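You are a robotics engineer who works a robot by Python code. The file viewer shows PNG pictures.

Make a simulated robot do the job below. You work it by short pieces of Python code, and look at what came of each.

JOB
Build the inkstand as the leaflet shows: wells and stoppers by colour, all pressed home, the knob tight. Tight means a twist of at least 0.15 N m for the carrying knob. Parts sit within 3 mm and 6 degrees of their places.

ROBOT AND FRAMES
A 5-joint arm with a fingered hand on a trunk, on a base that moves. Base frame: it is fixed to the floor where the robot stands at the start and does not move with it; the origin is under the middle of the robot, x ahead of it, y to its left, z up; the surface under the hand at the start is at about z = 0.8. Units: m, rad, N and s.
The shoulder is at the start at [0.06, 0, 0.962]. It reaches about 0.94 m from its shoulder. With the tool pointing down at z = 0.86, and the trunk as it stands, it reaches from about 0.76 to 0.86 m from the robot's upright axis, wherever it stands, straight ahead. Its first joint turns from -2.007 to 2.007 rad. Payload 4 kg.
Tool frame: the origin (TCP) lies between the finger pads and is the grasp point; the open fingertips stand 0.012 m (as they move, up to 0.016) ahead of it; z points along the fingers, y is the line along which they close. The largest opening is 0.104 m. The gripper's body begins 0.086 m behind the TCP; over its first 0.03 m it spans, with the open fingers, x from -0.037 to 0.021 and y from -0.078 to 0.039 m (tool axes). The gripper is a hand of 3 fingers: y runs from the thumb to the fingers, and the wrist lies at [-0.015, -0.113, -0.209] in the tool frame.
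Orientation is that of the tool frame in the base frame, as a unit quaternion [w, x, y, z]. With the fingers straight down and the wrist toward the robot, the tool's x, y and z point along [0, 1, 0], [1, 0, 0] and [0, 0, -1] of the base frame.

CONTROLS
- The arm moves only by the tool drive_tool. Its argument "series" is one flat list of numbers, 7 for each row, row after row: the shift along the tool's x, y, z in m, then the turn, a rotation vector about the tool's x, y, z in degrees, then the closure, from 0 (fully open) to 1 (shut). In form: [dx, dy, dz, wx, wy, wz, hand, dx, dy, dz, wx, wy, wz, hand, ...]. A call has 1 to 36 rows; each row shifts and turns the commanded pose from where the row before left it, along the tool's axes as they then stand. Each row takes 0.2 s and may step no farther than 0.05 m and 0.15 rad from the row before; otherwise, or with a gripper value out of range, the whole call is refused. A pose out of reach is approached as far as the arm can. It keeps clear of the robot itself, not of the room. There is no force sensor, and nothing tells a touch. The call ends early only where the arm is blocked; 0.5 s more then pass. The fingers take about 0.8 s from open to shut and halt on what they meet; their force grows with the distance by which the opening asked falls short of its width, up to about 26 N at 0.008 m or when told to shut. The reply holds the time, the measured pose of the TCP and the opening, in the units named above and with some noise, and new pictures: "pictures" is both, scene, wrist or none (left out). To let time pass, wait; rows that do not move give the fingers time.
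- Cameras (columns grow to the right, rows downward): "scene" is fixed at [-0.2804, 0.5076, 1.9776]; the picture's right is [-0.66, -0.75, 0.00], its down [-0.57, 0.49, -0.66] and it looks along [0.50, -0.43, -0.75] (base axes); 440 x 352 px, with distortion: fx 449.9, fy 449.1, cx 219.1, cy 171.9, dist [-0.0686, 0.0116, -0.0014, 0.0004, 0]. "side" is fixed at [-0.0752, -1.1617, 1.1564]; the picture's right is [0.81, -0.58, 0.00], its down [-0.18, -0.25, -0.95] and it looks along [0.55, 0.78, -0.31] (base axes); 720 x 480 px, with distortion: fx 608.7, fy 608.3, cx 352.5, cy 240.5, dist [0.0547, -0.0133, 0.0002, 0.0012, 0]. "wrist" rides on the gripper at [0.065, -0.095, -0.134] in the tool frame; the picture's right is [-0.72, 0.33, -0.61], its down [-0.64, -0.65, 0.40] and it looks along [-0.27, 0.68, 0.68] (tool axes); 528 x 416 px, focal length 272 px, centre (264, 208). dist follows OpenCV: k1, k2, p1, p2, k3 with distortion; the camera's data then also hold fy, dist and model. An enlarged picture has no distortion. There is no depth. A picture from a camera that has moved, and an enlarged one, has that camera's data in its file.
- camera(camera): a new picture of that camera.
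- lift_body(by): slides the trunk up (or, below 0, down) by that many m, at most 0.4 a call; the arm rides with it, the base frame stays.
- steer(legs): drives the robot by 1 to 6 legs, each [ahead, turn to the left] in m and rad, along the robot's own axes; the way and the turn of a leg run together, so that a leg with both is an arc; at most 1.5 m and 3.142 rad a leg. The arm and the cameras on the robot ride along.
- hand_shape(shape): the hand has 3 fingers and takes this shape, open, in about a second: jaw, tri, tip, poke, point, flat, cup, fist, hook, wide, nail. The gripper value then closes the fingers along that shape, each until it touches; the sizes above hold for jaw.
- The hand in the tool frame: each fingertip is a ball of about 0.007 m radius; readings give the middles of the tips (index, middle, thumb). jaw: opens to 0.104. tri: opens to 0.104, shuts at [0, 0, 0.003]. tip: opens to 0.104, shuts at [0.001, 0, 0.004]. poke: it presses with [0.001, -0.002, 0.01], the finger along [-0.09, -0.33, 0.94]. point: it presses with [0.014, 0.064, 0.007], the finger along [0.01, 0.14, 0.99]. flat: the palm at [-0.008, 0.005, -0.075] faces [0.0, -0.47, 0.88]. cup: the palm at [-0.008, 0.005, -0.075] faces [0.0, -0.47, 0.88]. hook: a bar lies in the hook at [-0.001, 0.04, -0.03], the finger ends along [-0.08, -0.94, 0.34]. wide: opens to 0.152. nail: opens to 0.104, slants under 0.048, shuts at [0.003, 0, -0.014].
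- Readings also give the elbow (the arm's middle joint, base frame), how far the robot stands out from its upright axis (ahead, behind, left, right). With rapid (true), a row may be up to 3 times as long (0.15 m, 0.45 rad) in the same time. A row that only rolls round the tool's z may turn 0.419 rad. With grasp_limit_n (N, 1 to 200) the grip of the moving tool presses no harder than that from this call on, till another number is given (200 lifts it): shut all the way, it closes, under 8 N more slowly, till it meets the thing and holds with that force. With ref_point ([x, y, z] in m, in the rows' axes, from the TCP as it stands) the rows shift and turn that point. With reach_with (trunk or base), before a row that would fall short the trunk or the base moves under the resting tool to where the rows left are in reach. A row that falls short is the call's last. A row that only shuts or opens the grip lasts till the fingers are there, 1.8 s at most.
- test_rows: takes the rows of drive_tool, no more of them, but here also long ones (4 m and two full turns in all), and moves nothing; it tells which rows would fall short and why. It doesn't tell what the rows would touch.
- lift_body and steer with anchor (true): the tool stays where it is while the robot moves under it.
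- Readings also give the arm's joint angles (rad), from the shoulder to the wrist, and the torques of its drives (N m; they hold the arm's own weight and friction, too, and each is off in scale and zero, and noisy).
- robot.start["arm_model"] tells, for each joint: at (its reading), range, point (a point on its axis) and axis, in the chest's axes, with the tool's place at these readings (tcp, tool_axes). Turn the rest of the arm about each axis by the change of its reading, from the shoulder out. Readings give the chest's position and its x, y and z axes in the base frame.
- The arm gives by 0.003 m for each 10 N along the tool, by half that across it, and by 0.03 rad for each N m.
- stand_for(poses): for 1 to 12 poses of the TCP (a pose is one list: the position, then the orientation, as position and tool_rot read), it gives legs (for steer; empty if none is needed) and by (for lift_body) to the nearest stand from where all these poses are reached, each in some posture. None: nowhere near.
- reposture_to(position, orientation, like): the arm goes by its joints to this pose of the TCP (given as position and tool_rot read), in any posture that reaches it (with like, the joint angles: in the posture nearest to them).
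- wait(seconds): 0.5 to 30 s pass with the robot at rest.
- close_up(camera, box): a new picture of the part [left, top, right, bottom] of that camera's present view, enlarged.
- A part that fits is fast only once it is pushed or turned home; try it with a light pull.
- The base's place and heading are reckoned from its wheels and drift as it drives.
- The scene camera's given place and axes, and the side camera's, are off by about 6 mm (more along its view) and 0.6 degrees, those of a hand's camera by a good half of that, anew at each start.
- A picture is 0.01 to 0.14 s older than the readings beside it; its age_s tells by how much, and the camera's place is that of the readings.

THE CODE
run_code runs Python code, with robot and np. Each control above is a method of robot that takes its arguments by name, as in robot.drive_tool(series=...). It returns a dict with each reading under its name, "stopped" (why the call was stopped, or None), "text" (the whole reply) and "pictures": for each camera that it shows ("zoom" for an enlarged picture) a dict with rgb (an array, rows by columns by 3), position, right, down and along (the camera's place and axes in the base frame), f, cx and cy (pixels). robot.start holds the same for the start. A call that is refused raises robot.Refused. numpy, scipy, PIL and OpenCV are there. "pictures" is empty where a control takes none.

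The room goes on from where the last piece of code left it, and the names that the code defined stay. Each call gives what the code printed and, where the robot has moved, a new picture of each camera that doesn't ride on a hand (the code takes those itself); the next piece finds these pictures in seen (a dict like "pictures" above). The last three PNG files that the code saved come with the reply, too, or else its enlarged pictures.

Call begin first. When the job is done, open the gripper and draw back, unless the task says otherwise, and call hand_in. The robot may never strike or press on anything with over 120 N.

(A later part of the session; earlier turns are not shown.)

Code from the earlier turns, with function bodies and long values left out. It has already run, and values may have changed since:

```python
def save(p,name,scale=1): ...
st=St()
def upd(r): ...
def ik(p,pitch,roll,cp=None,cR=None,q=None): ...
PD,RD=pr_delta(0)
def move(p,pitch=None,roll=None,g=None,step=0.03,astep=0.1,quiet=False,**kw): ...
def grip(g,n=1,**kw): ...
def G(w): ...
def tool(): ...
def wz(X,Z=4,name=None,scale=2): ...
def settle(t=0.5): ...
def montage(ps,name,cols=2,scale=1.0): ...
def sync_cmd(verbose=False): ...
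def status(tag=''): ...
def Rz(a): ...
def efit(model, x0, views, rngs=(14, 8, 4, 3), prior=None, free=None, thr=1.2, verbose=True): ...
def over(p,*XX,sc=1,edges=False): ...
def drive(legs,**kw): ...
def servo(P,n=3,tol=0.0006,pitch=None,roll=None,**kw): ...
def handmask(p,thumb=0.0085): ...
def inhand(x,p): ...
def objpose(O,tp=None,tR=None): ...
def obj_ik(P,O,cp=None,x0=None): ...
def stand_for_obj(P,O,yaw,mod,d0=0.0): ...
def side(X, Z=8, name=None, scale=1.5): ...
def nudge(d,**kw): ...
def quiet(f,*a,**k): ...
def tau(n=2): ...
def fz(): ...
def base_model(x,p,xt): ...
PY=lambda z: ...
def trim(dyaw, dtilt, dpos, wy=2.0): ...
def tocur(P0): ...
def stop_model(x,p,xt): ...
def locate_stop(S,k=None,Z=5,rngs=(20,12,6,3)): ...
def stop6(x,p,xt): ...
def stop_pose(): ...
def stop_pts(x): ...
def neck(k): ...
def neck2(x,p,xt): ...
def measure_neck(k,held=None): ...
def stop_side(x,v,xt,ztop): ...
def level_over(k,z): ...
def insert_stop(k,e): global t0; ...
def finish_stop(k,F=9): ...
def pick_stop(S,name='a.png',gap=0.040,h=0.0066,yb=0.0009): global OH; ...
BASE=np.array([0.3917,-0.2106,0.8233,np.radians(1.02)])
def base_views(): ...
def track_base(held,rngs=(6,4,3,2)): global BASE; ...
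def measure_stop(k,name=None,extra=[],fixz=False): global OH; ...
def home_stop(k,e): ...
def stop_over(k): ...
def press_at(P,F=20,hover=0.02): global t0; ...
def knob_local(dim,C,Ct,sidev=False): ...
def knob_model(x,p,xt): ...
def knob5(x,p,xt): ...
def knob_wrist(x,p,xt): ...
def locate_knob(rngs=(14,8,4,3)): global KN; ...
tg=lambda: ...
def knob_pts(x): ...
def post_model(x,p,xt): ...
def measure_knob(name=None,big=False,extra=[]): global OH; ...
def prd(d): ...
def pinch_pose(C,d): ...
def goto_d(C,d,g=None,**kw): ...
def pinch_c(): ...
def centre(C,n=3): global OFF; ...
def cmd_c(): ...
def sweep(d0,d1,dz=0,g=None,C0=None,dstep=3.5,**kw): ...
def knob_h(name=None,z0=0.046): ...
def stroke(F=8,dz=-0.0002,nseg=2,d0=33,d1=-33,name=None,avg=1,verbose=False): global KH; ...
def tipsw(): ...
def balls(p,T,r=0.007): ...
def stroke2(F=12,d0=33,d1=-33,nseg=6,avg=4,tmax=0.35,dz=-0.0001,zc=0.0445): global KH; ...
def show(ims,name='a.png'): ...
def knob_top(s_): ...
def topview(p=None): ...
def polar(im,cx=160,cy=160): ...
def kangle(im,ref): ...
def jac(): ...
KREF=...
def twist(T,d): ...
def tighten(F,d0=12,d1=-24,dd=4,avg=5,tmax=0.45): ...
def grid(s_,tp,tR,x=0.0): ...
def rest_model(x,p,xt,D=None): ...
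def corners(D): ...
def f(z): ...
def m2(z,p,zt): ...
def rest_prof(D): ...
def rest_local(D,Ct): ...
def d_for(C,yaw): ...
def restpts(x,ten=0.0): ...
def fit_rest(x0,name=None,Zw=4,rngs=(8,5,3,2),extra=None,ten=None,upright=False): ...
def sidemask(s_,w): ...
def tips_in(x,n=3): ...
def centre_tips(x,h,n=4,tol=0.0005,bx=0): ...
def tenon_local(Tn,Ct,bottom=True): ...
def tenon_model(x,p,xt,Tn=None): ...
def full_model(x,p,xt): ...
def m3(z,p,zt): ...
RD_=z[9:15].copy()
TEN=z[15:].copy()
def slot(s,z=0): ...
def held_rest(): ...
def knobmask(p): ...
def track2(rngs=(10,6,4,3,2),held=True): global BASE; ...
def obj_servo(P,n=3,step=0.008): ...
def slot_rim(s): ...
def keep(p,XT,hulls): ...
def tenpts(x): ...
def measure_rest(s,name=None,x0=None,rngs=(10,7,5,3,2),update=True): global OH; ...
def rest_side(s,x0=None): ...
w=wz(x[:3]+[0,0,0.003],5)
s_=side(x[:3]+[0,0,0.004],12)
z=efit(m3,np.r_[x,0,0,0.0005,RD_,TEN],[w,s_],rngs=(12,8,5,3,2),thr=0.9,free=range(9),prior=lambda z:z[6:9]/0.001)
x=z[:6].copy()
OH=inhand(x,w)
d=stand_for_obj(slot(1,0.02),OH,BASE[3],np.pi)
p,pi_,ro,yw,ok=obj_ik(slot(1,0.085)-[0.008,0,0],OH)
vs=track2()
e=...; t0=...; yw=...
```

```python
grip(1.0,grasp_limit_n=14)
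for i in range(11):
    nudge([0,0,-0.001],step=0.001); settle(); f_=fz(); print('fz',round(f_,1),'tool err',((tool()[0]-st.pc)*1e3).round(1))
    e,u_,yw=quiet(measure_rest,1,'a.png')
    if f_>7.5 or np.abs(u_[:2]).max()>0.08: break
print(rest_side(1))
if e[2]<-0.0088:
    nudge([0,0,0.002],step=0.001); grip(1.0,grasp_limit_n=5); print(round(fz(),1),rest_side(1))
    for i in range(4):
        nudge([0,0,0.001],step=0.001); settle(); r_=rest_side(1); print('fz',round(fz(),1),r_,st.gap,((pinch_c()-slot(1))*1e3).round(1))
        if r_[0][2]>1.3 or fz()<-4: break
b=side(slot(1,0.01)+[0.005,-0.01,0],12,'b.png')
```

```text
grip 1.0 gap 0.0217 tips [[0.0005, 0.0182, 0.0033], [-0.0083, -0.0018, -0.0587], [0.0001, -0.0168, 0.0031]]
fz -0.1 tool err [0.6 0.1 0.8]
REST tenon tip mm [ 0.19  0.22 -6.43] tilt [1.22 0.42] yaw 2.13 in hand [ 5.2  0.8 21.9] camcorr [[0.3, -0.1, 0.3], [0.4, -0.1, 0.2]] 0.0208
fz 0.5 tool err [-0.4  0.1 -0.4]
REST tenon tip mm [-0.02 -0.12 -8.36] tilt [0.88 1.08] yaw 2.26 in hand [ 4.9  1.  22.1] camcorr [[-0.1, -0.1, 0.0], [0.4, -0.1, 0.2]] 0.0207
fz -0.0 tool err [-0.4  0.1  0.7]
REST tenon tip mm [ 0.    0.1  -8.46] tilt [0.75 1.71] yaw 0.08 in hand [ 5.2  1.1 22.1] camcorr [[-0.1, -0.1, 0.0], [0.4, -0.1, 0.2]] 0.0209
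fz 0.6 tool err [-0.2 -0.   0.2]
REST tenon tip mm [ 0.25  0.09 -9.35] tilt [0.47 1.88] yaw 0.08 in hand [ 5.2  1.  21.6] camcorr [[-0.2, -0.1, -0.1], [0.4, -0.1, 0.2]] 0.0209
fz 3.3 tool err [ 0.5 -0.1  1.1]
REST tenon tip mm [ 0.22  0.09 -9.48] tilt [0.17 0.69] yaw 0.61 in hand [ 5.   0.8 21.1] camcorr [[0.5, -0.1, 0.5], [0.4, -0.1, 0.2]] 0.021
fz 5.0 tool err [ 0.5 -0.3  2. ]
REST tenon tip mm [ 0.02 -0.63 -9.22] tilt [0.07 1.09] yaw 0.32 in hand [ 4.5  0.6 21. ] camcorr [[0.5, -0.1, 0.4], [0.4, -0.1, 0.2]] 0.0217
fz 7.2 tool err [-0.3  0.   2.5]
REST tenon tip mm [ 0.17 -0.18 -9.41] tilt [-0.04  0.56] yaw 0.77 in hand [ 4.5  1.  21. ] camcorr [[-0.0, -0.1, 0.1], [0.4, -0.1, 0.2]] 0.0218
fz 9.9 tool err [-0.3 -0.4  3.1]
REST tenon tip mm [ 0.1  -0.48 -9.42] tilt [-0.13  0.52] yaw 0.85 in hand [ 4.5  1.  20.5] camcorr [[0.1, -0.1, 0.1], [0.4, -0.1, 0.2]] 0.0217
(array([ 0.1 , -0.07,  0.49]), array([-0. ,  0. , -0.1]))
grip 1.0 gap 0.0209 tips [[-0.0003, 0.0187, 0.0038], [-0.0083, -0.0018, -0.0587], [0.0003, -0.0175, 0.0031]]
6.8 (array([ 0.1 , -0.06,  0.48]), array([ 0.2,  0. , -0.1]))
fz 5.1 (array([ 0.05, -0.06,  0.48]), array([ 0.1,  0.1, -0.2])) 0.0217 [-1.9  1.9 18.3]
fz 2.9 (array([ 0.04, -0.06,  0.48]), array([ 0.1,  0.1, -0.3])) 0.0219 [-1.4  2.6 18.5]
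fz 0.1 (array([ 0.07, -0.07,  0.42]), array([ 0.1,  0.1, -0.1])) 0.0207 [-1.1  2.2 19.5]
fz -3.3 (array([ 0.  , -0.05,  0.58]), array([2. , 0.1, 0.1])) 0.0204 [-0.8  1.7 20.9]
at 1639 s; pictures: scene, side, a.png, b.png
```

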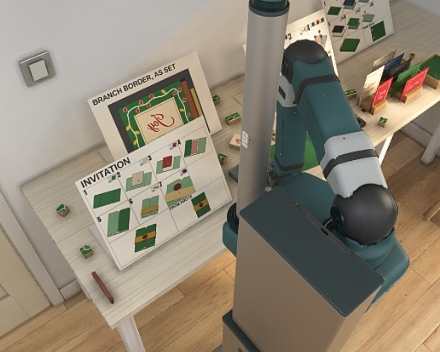

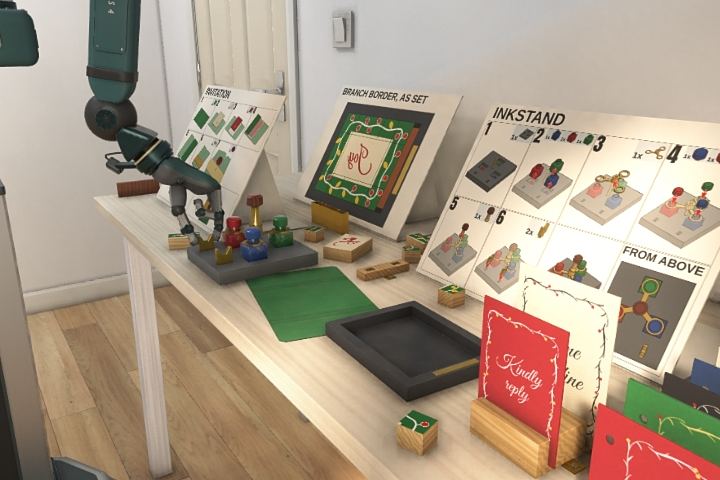

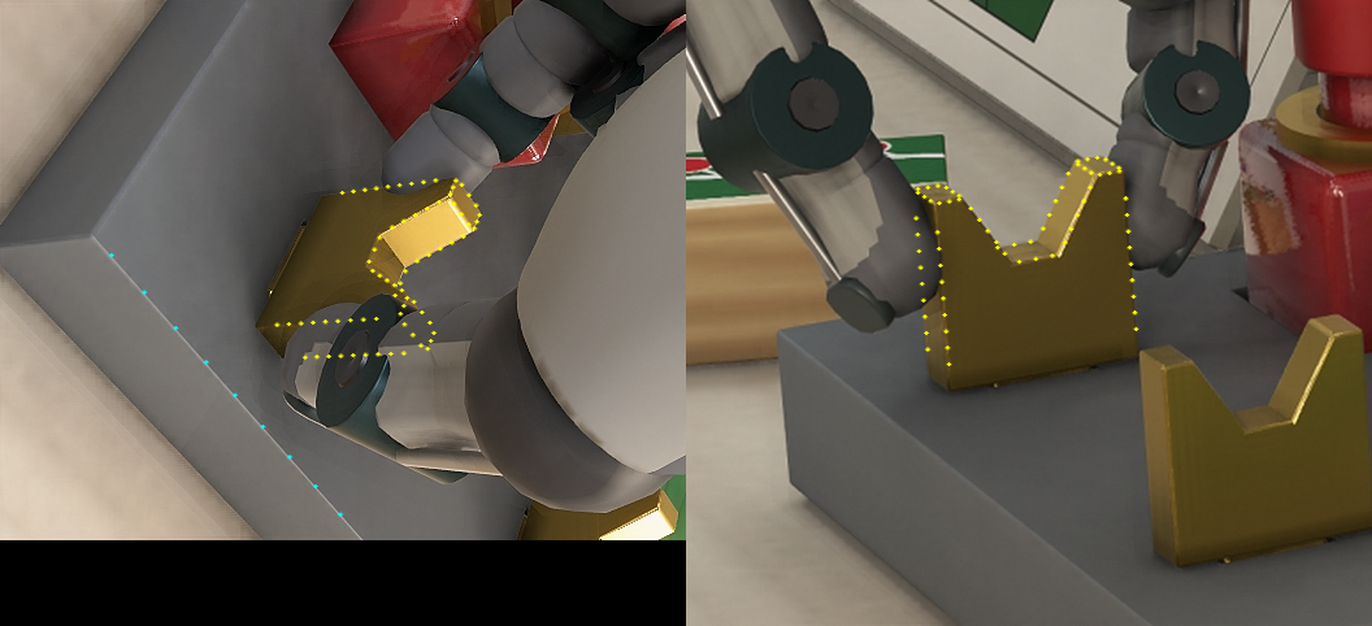

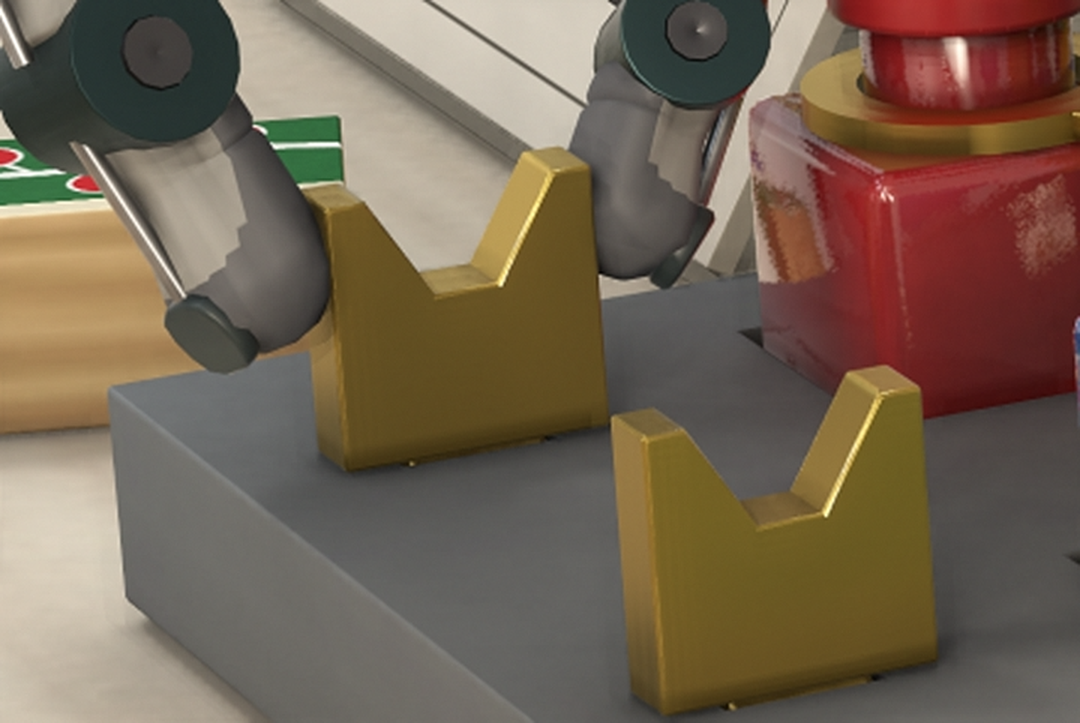

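```python
nudge([0,0,-0.001]); grip(G(0.031),grasp_limit_n=9)
nudge([-0.001,0,0.012],step=0.004); nudge([-0.004,0,0.03],step=0.008); nudge([-0.01,0,0.07],step=0.02)
RESTS_ON=[-1,1]; print(rest_side(1),rest_side(-1))
upd(robot.hand_shape(shape='poke')); st.g=0; settle(); sync_cmd(True); status(); print(st.tips)
tp,tR=tool(); s_=side(tp+tR@[0,0,-0.03],4.5); save({'rgb':grid(s_,tp,tR)[:,200:1250]},'a.png',1)
```

```text
grip 0.7019230769230769 gap 0.0313 tips [[0.0001, 0.0228, 0.0042], [-0.0091, -0.0024, -0.0507], [0.0002, -0.023, 0.0028]]
(array([ 0.13, -0.11,  0.46]), array([0.9, 0. , 0.8])) (array([-0.16, -0.04,  0.45]), array([1.1, 0.1, 1.4]))
cmd offset mm [-0.3496  0.4037 -0.248 ] deg [-0.0241  0.0099 -0.0029]
 tool [ 0.309  -0.1585  0.9581] err mm [ 0.3  1.1 -0.5] rot [ 0.16 -0.02  0.05] gap 0.0 q [-1.145  0.805  2.384 -0.77  -0.539] tau [ -0.36 -13.36  -0.79  -0.67  -0.09] t 1648.4
[[ 0.0018  0.0016  0.0026]
 [-0.0094 -0.0034 -0.0466]
 [ 0.0065 -0.0031 -0.0411]]
at 1648 s; pictures: scene, side, a.png
```

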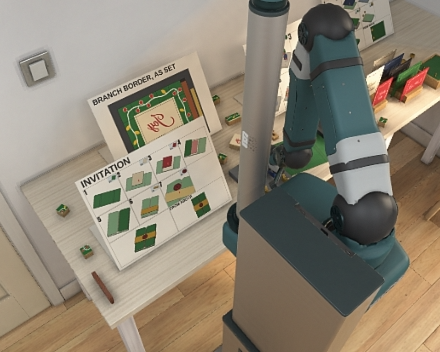

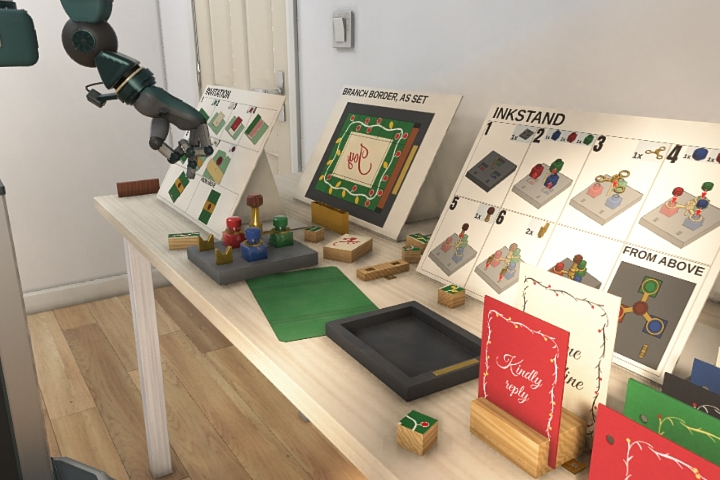

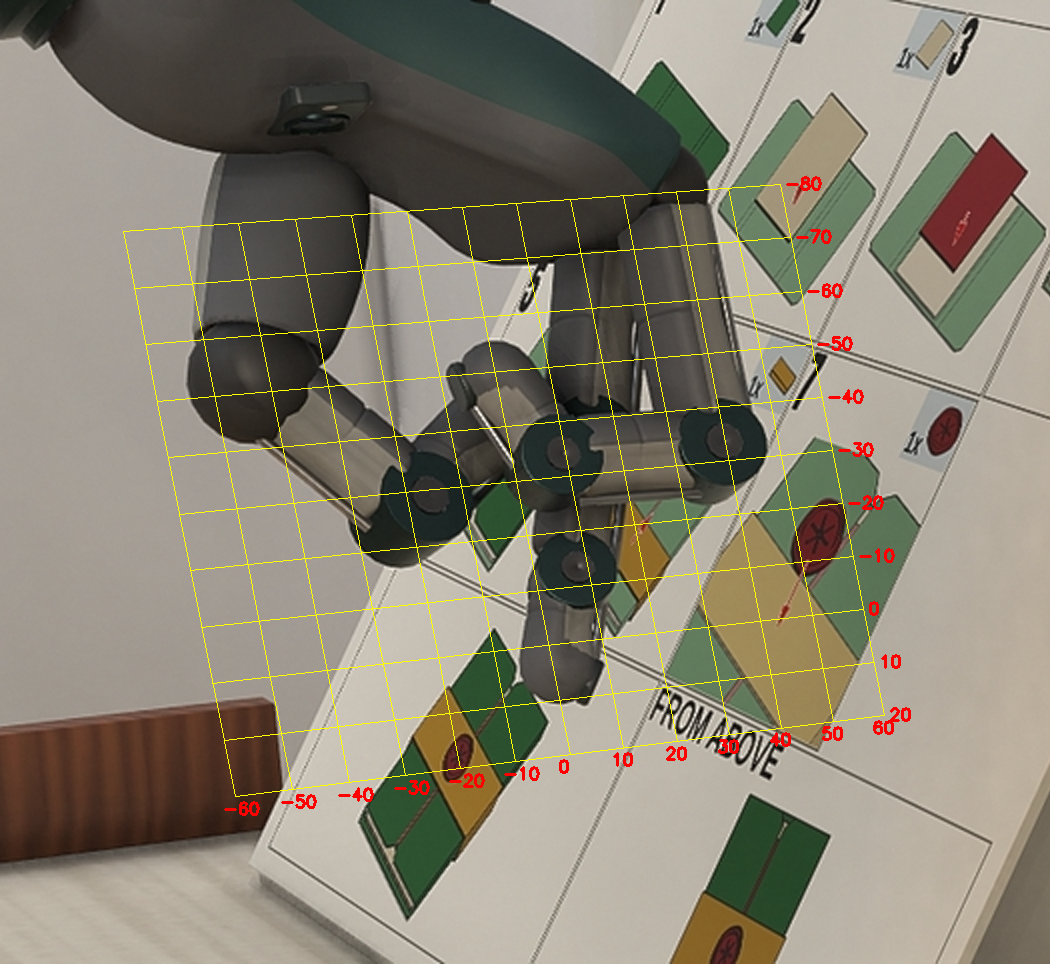

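```python
def press_rest(s,F=19):
    global t0
    pi_=PD-np.radians(14); P=slot(s,0.0245); tip=np.array([0.0015,0.0005,0.003])
    R=ik(P,pi_,0.0)[1]; T=P-R@tip
    move(T+[-0.004,0,0.06],pi_,0.0,quiet=True); settle(); servo(T+[0,0,0.012],step=0.012)
    def tp_(): return Rz(BASE[3]).T@(np.mean([(settle(),tipsw()[0])[1] for i in range(3)],0)-slot(s))
    a=tp_(); print('tip',(a*1e3).round(1)); nudge(Rz(BASE[3])@np.array([-a[0],-a[1],0.0275-a[2]]),step=0.003); print('tip',(tp_()*1e3).round(1))
    t0=tau(2); log=[]
    for i in range(12):
        nudge([0,0,-0.002],step=0.001); log.append((((tipsw()[0]-slot(s))*1e3).round(1).tolist(),float(fz().round(1))))
        if fz()>F or np.abs((tipsw()[0]-slot(s))[1])>0.006: break
    print(log); im=side(slot(s,0.03)+[0.01,0,0],7)
    move(st.pc+[0,0,0.02],step=0.005,quiet=True); move(T+[-0.004,0,0.06],quiet=True); settle()
    print('rest after',rest_side(s)); return im
i1=press_rest(1); save(i1,'a.png',1.3)
```

```text
servo left mm [-0.  -0.1 -0.3] tool [ 0.3232 -0.1635  0.8632] head -24.63
tip [ 1.  -0.1 37.5]
tip [-1.7  0.3 25.6]
[([0.2, 0.6, 25.3], 1.6), ([-0.5, 0.8, 24.8], 4.5), ([-1.8, 1.5, 25.6], 7.3), ([-2.1, 1.5, 24.7], 13.2), ([-3.2, 2.2, 23.7], 13.5), ([-3.0, 1.8, 24.0], 17.2), ([-3.5, 1.8, 23.8], 20.5)]
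rest after (array([ 0.1 , -0.09,  0.51]), array([1.2, 0.1, 0.7]))
at 1673 s; pictures: scene, side, a.png
```

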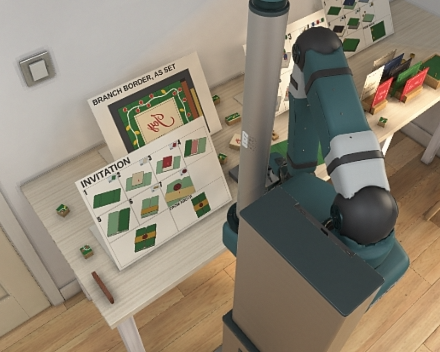

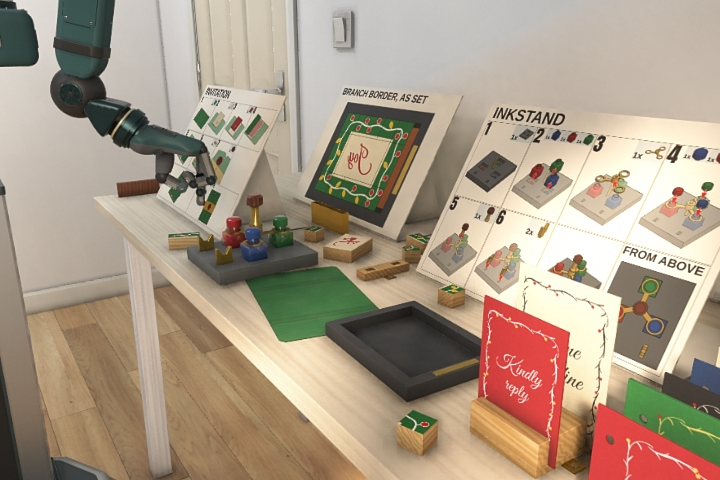

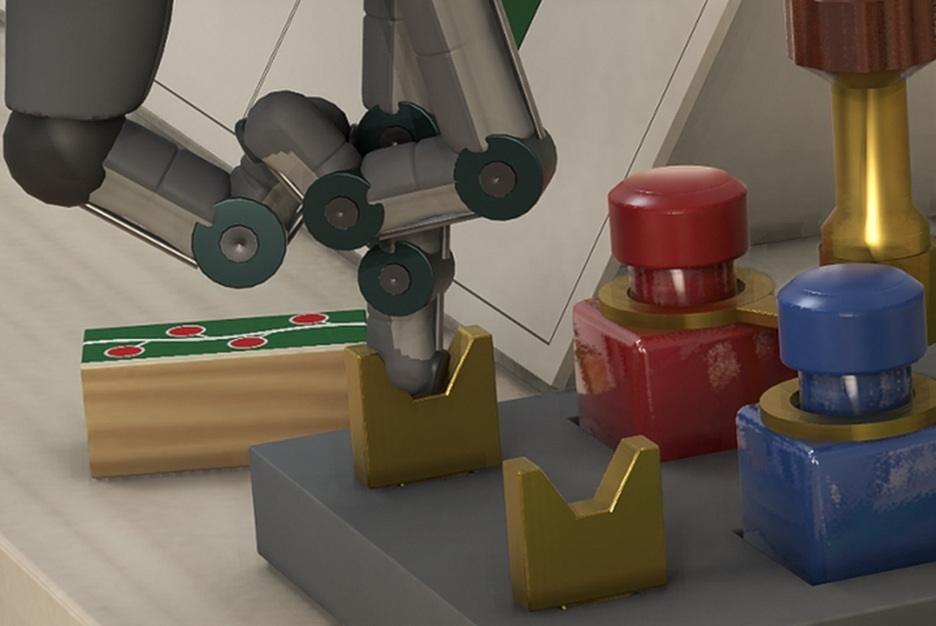

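```python
i2=press_rest(-1); save(i2,'a.png',1.3)
move([0.32,-0.24,1.0],quiet=True); move([0.35,-0.22,1.06],PD,RD,quiet=True)
upd(robot.hand_shape(shape='jaw')); st.g=0; settle(); sync_cmd(); status()
w=wz(BASE[:3]+[-0.015,0,0.02],2.2,'b.png'); s_=side(BASE[:3]+[-0.01,0,0.035],4,'c.png',1.8)
```

```text
servo left mm [-0.4 -0.2  0.4] tool [ 0.3265 -0.243   0.8625] head -33.36
tip [ 0.8  1.1 36.4]
tip [ 1.2 -0.3 28.8]
[([0.9, -0.1, 27.3], 2.0), ([-0.9, 0.5, 25.2], 2.8), ([-0.7, 1.1, 25.0], 2.9), ([-1.1, 2.2, 23.6], 10.6), ([-0.3, 2.3, 23.7], 16.5), ([-1.6, 2.6, 22.9], 21.6)]
rest after (array([-0.1 , -0.02,  0.37]), array([ 0.7, -0. ,  1.5]))
 tool [ 0.3485 -0.2194  1.0612] err mm [-0.   0.2  0.3] rot [ 0.15  0.02 -0.14] gap 0.0983 q [-1.014  0.51   2.248 -0.26   0.002] tau [ -0.56 -12.94  -3.99  -0.66  -0.14] t 1698.2
at 1698 s; pictures: scene, side, a.png, b.png, c.png
```

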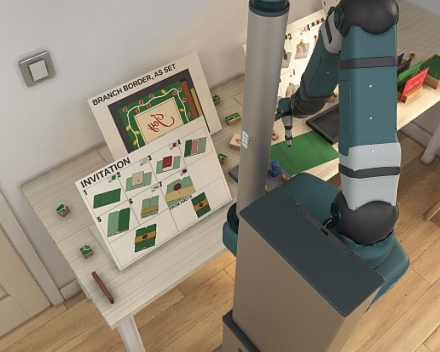

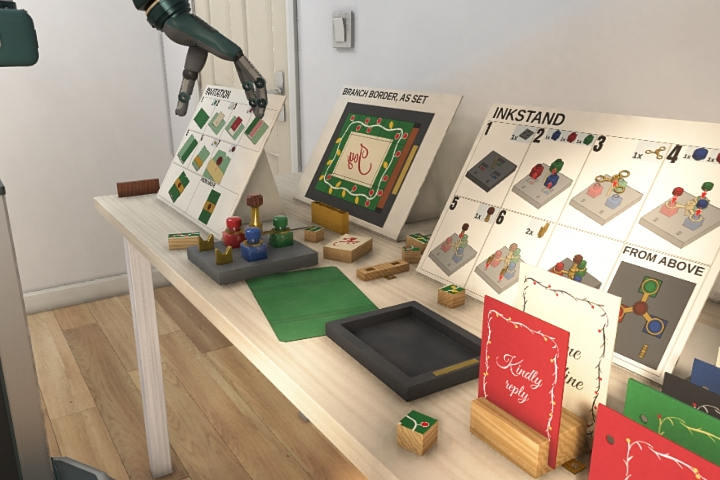

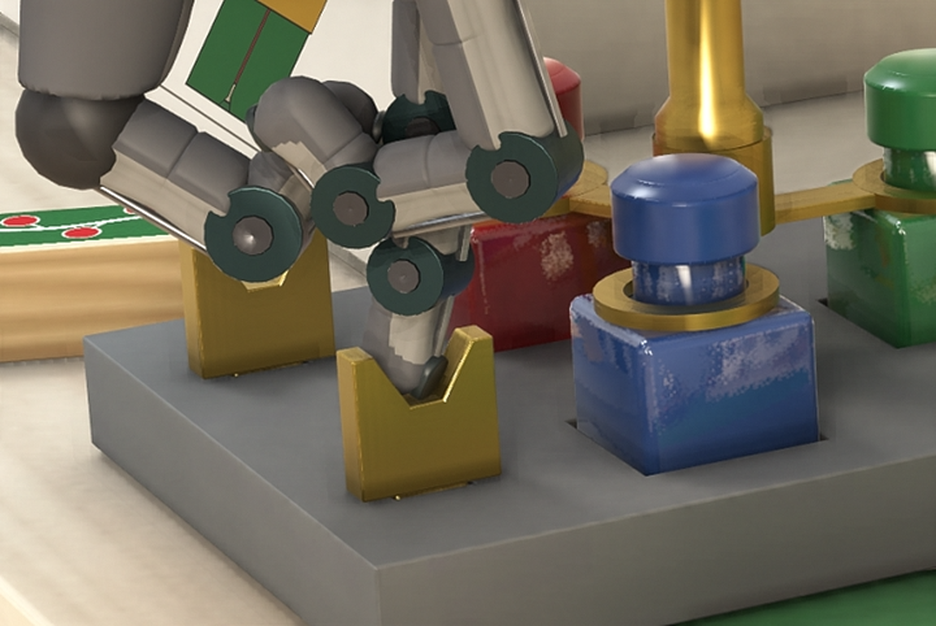

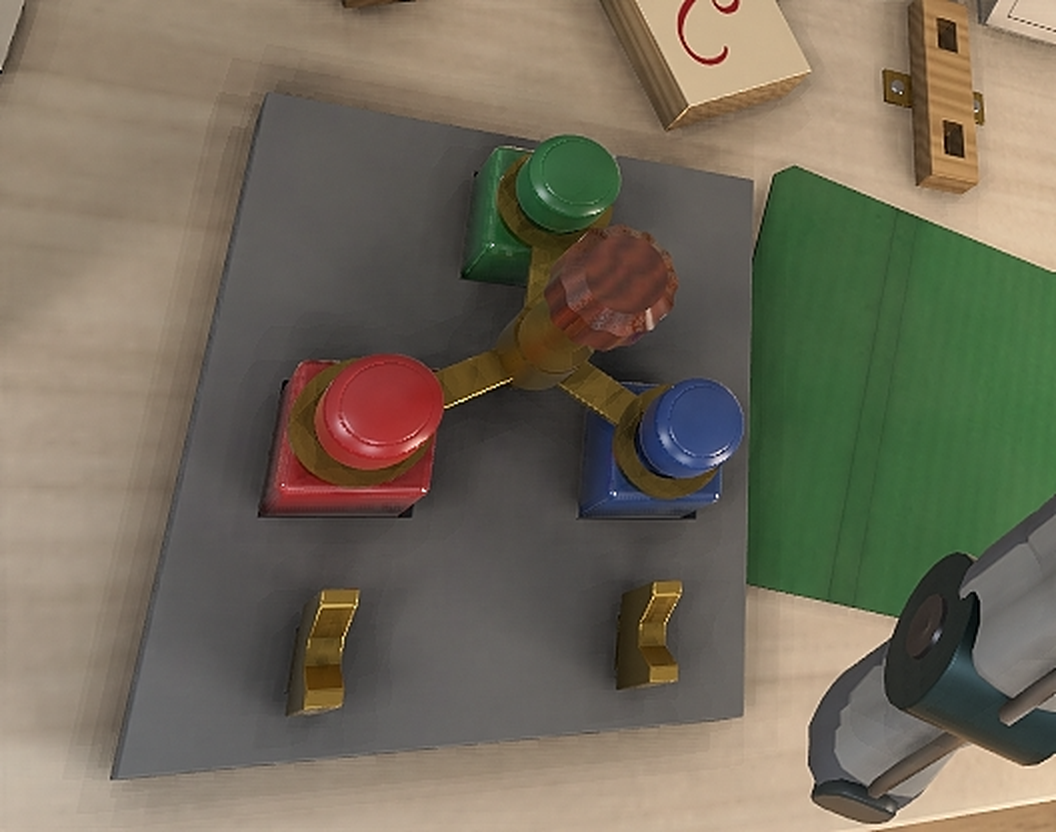

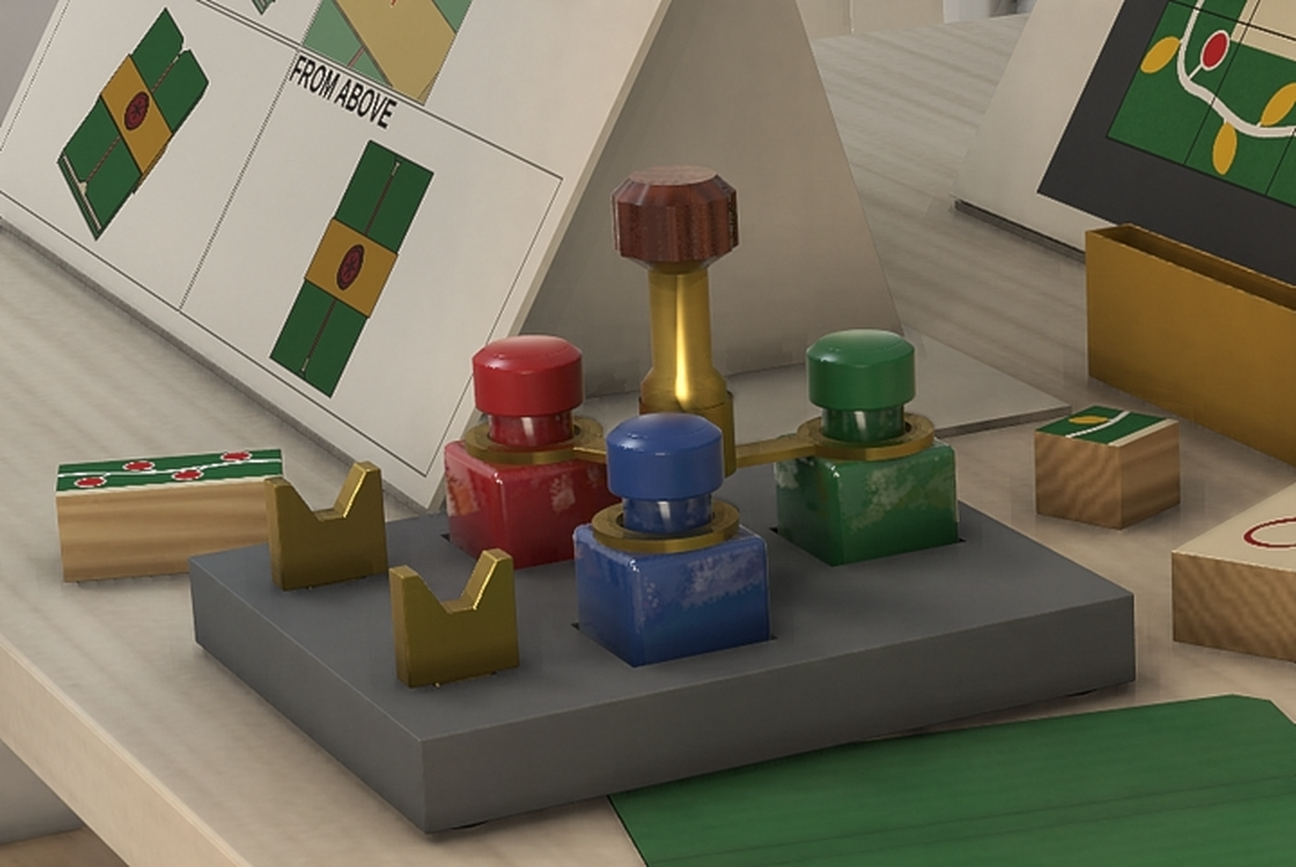

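```python
vs=track2(held=False)
im=topview(); print('knob angle now',kangle(im,KREF)); print('knob top',knob_top(side(PY(0.065),9)))
move([0.33,-0.30,1.12],quiet=True); settle()
l=wz(tocur(np.array([0.60,-0.64,0.93])),2.0,'a.png')
now_side=robot.camera(camera='side')['pictures']['side']['rgb']; now_scene=robot.camera(camera='scene')['pictures']['scene']['rgb']
P0=robot.start['pictures']; print(list(P0))
montage([P0['side']['rgb'],now_side] if 'side' in P0 else [now_side],'b.png',1,1.3)
montage([P0['scene']['rgb'],now_scene],'c.png',2,1.6)
```

```text
fit inl 63/68 rms 0.40 sd*1e3 [0.07 0.05 0.17 0.9 ]
BASE [ 0.4028 -0.1991  0.8236] 2.29
knob angle now (np.float64(29.0), np.float64(0.97))
knob top [ 0.0061 -0.0076 42.0345]
['scene', 'wrist', 'side']
at 1700 s; pictures: scene, side, a.png, b.png, c.png
```

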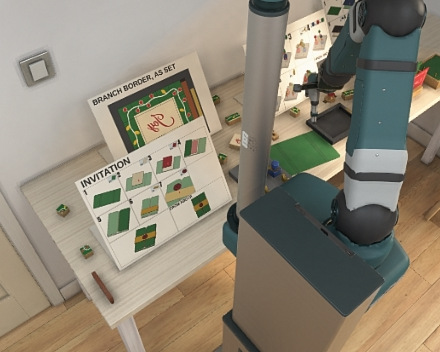

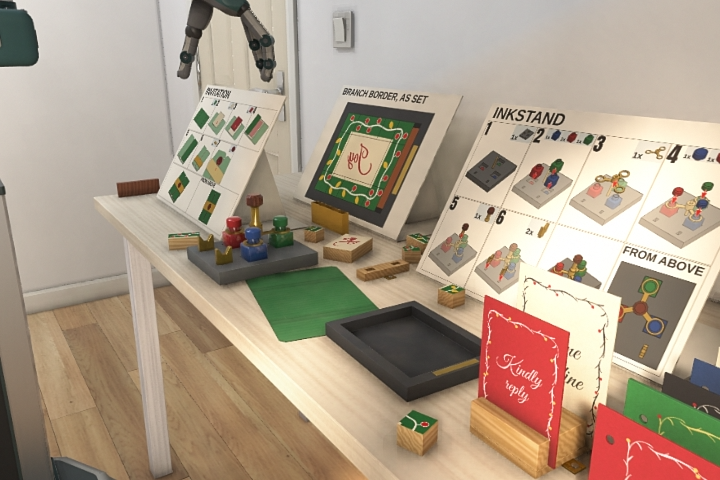

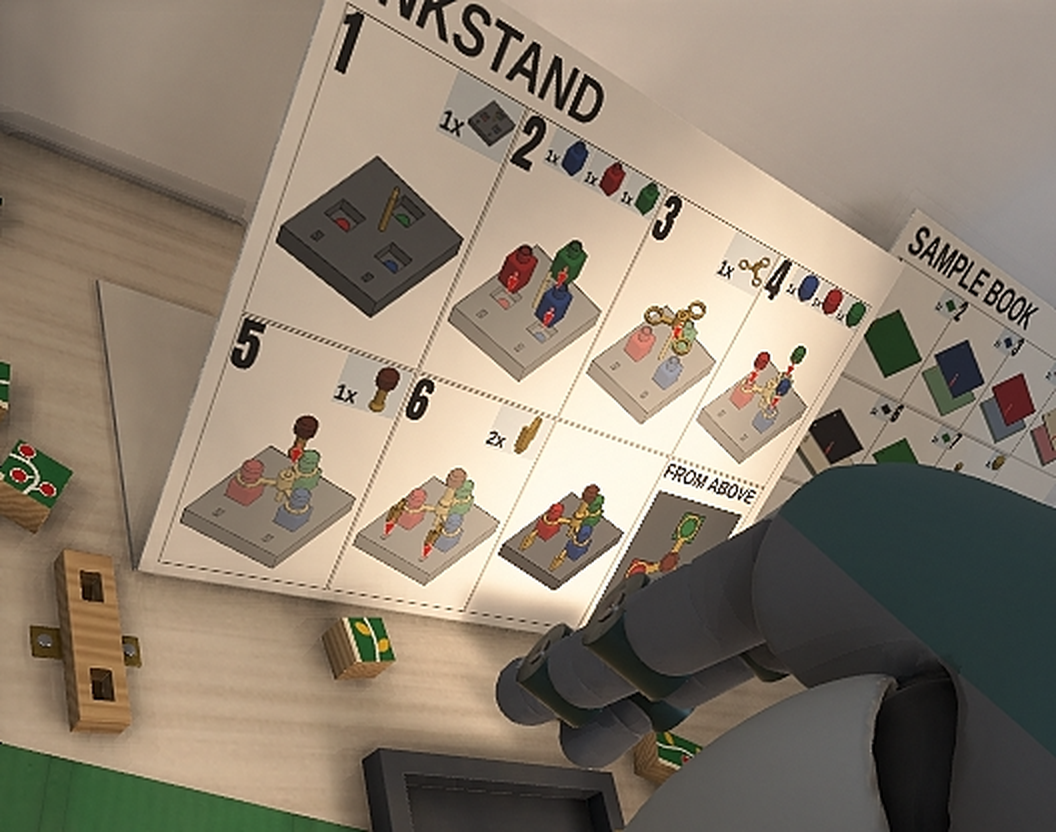

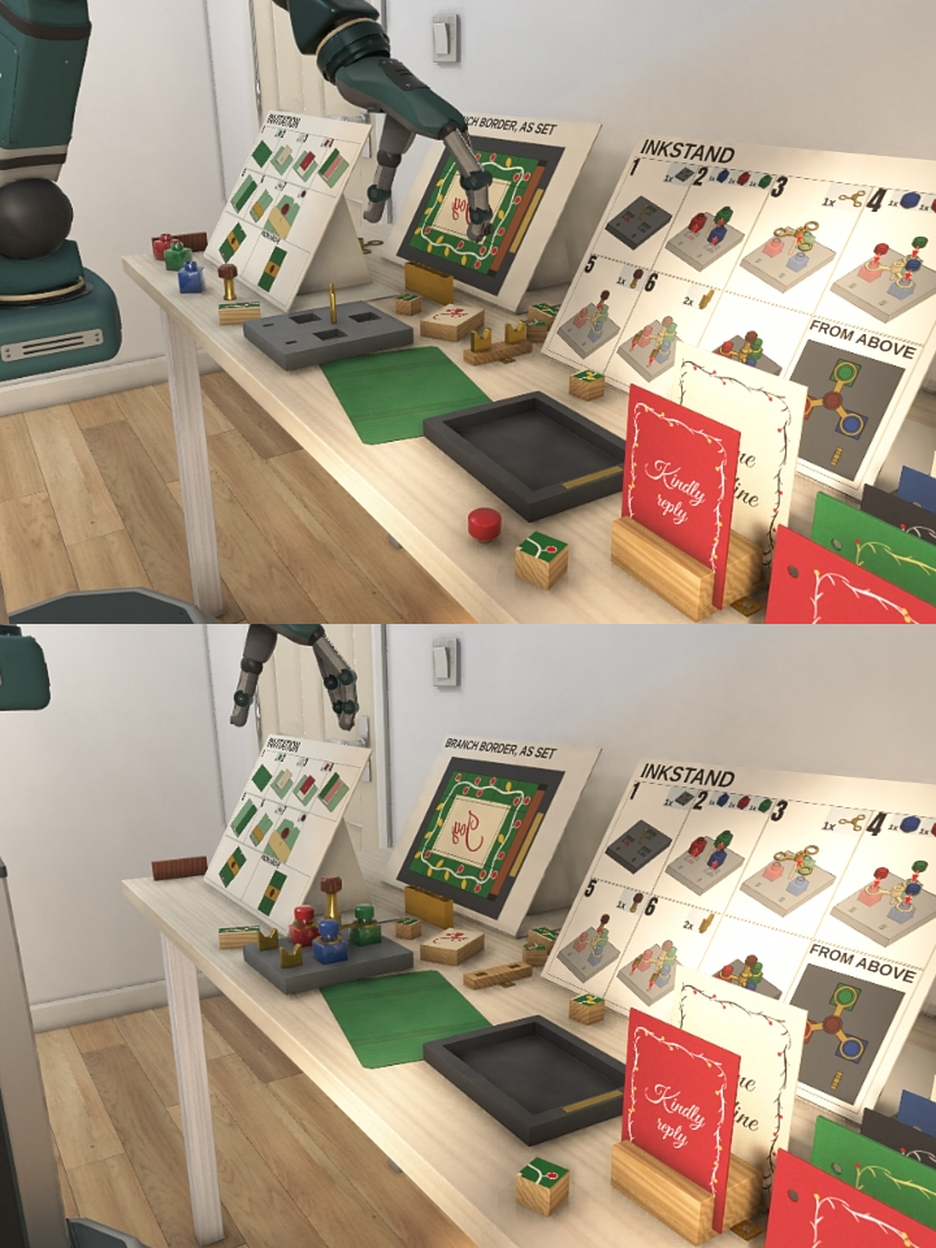

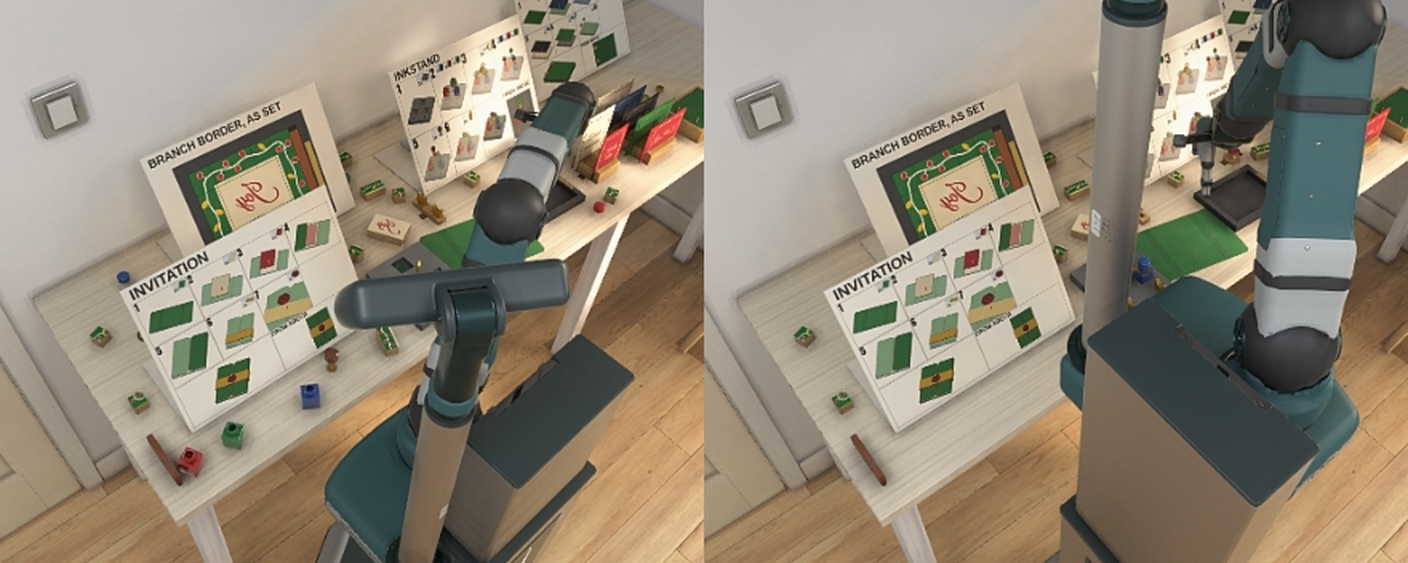

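Request:
hand_in()

```text
Handed in.
```

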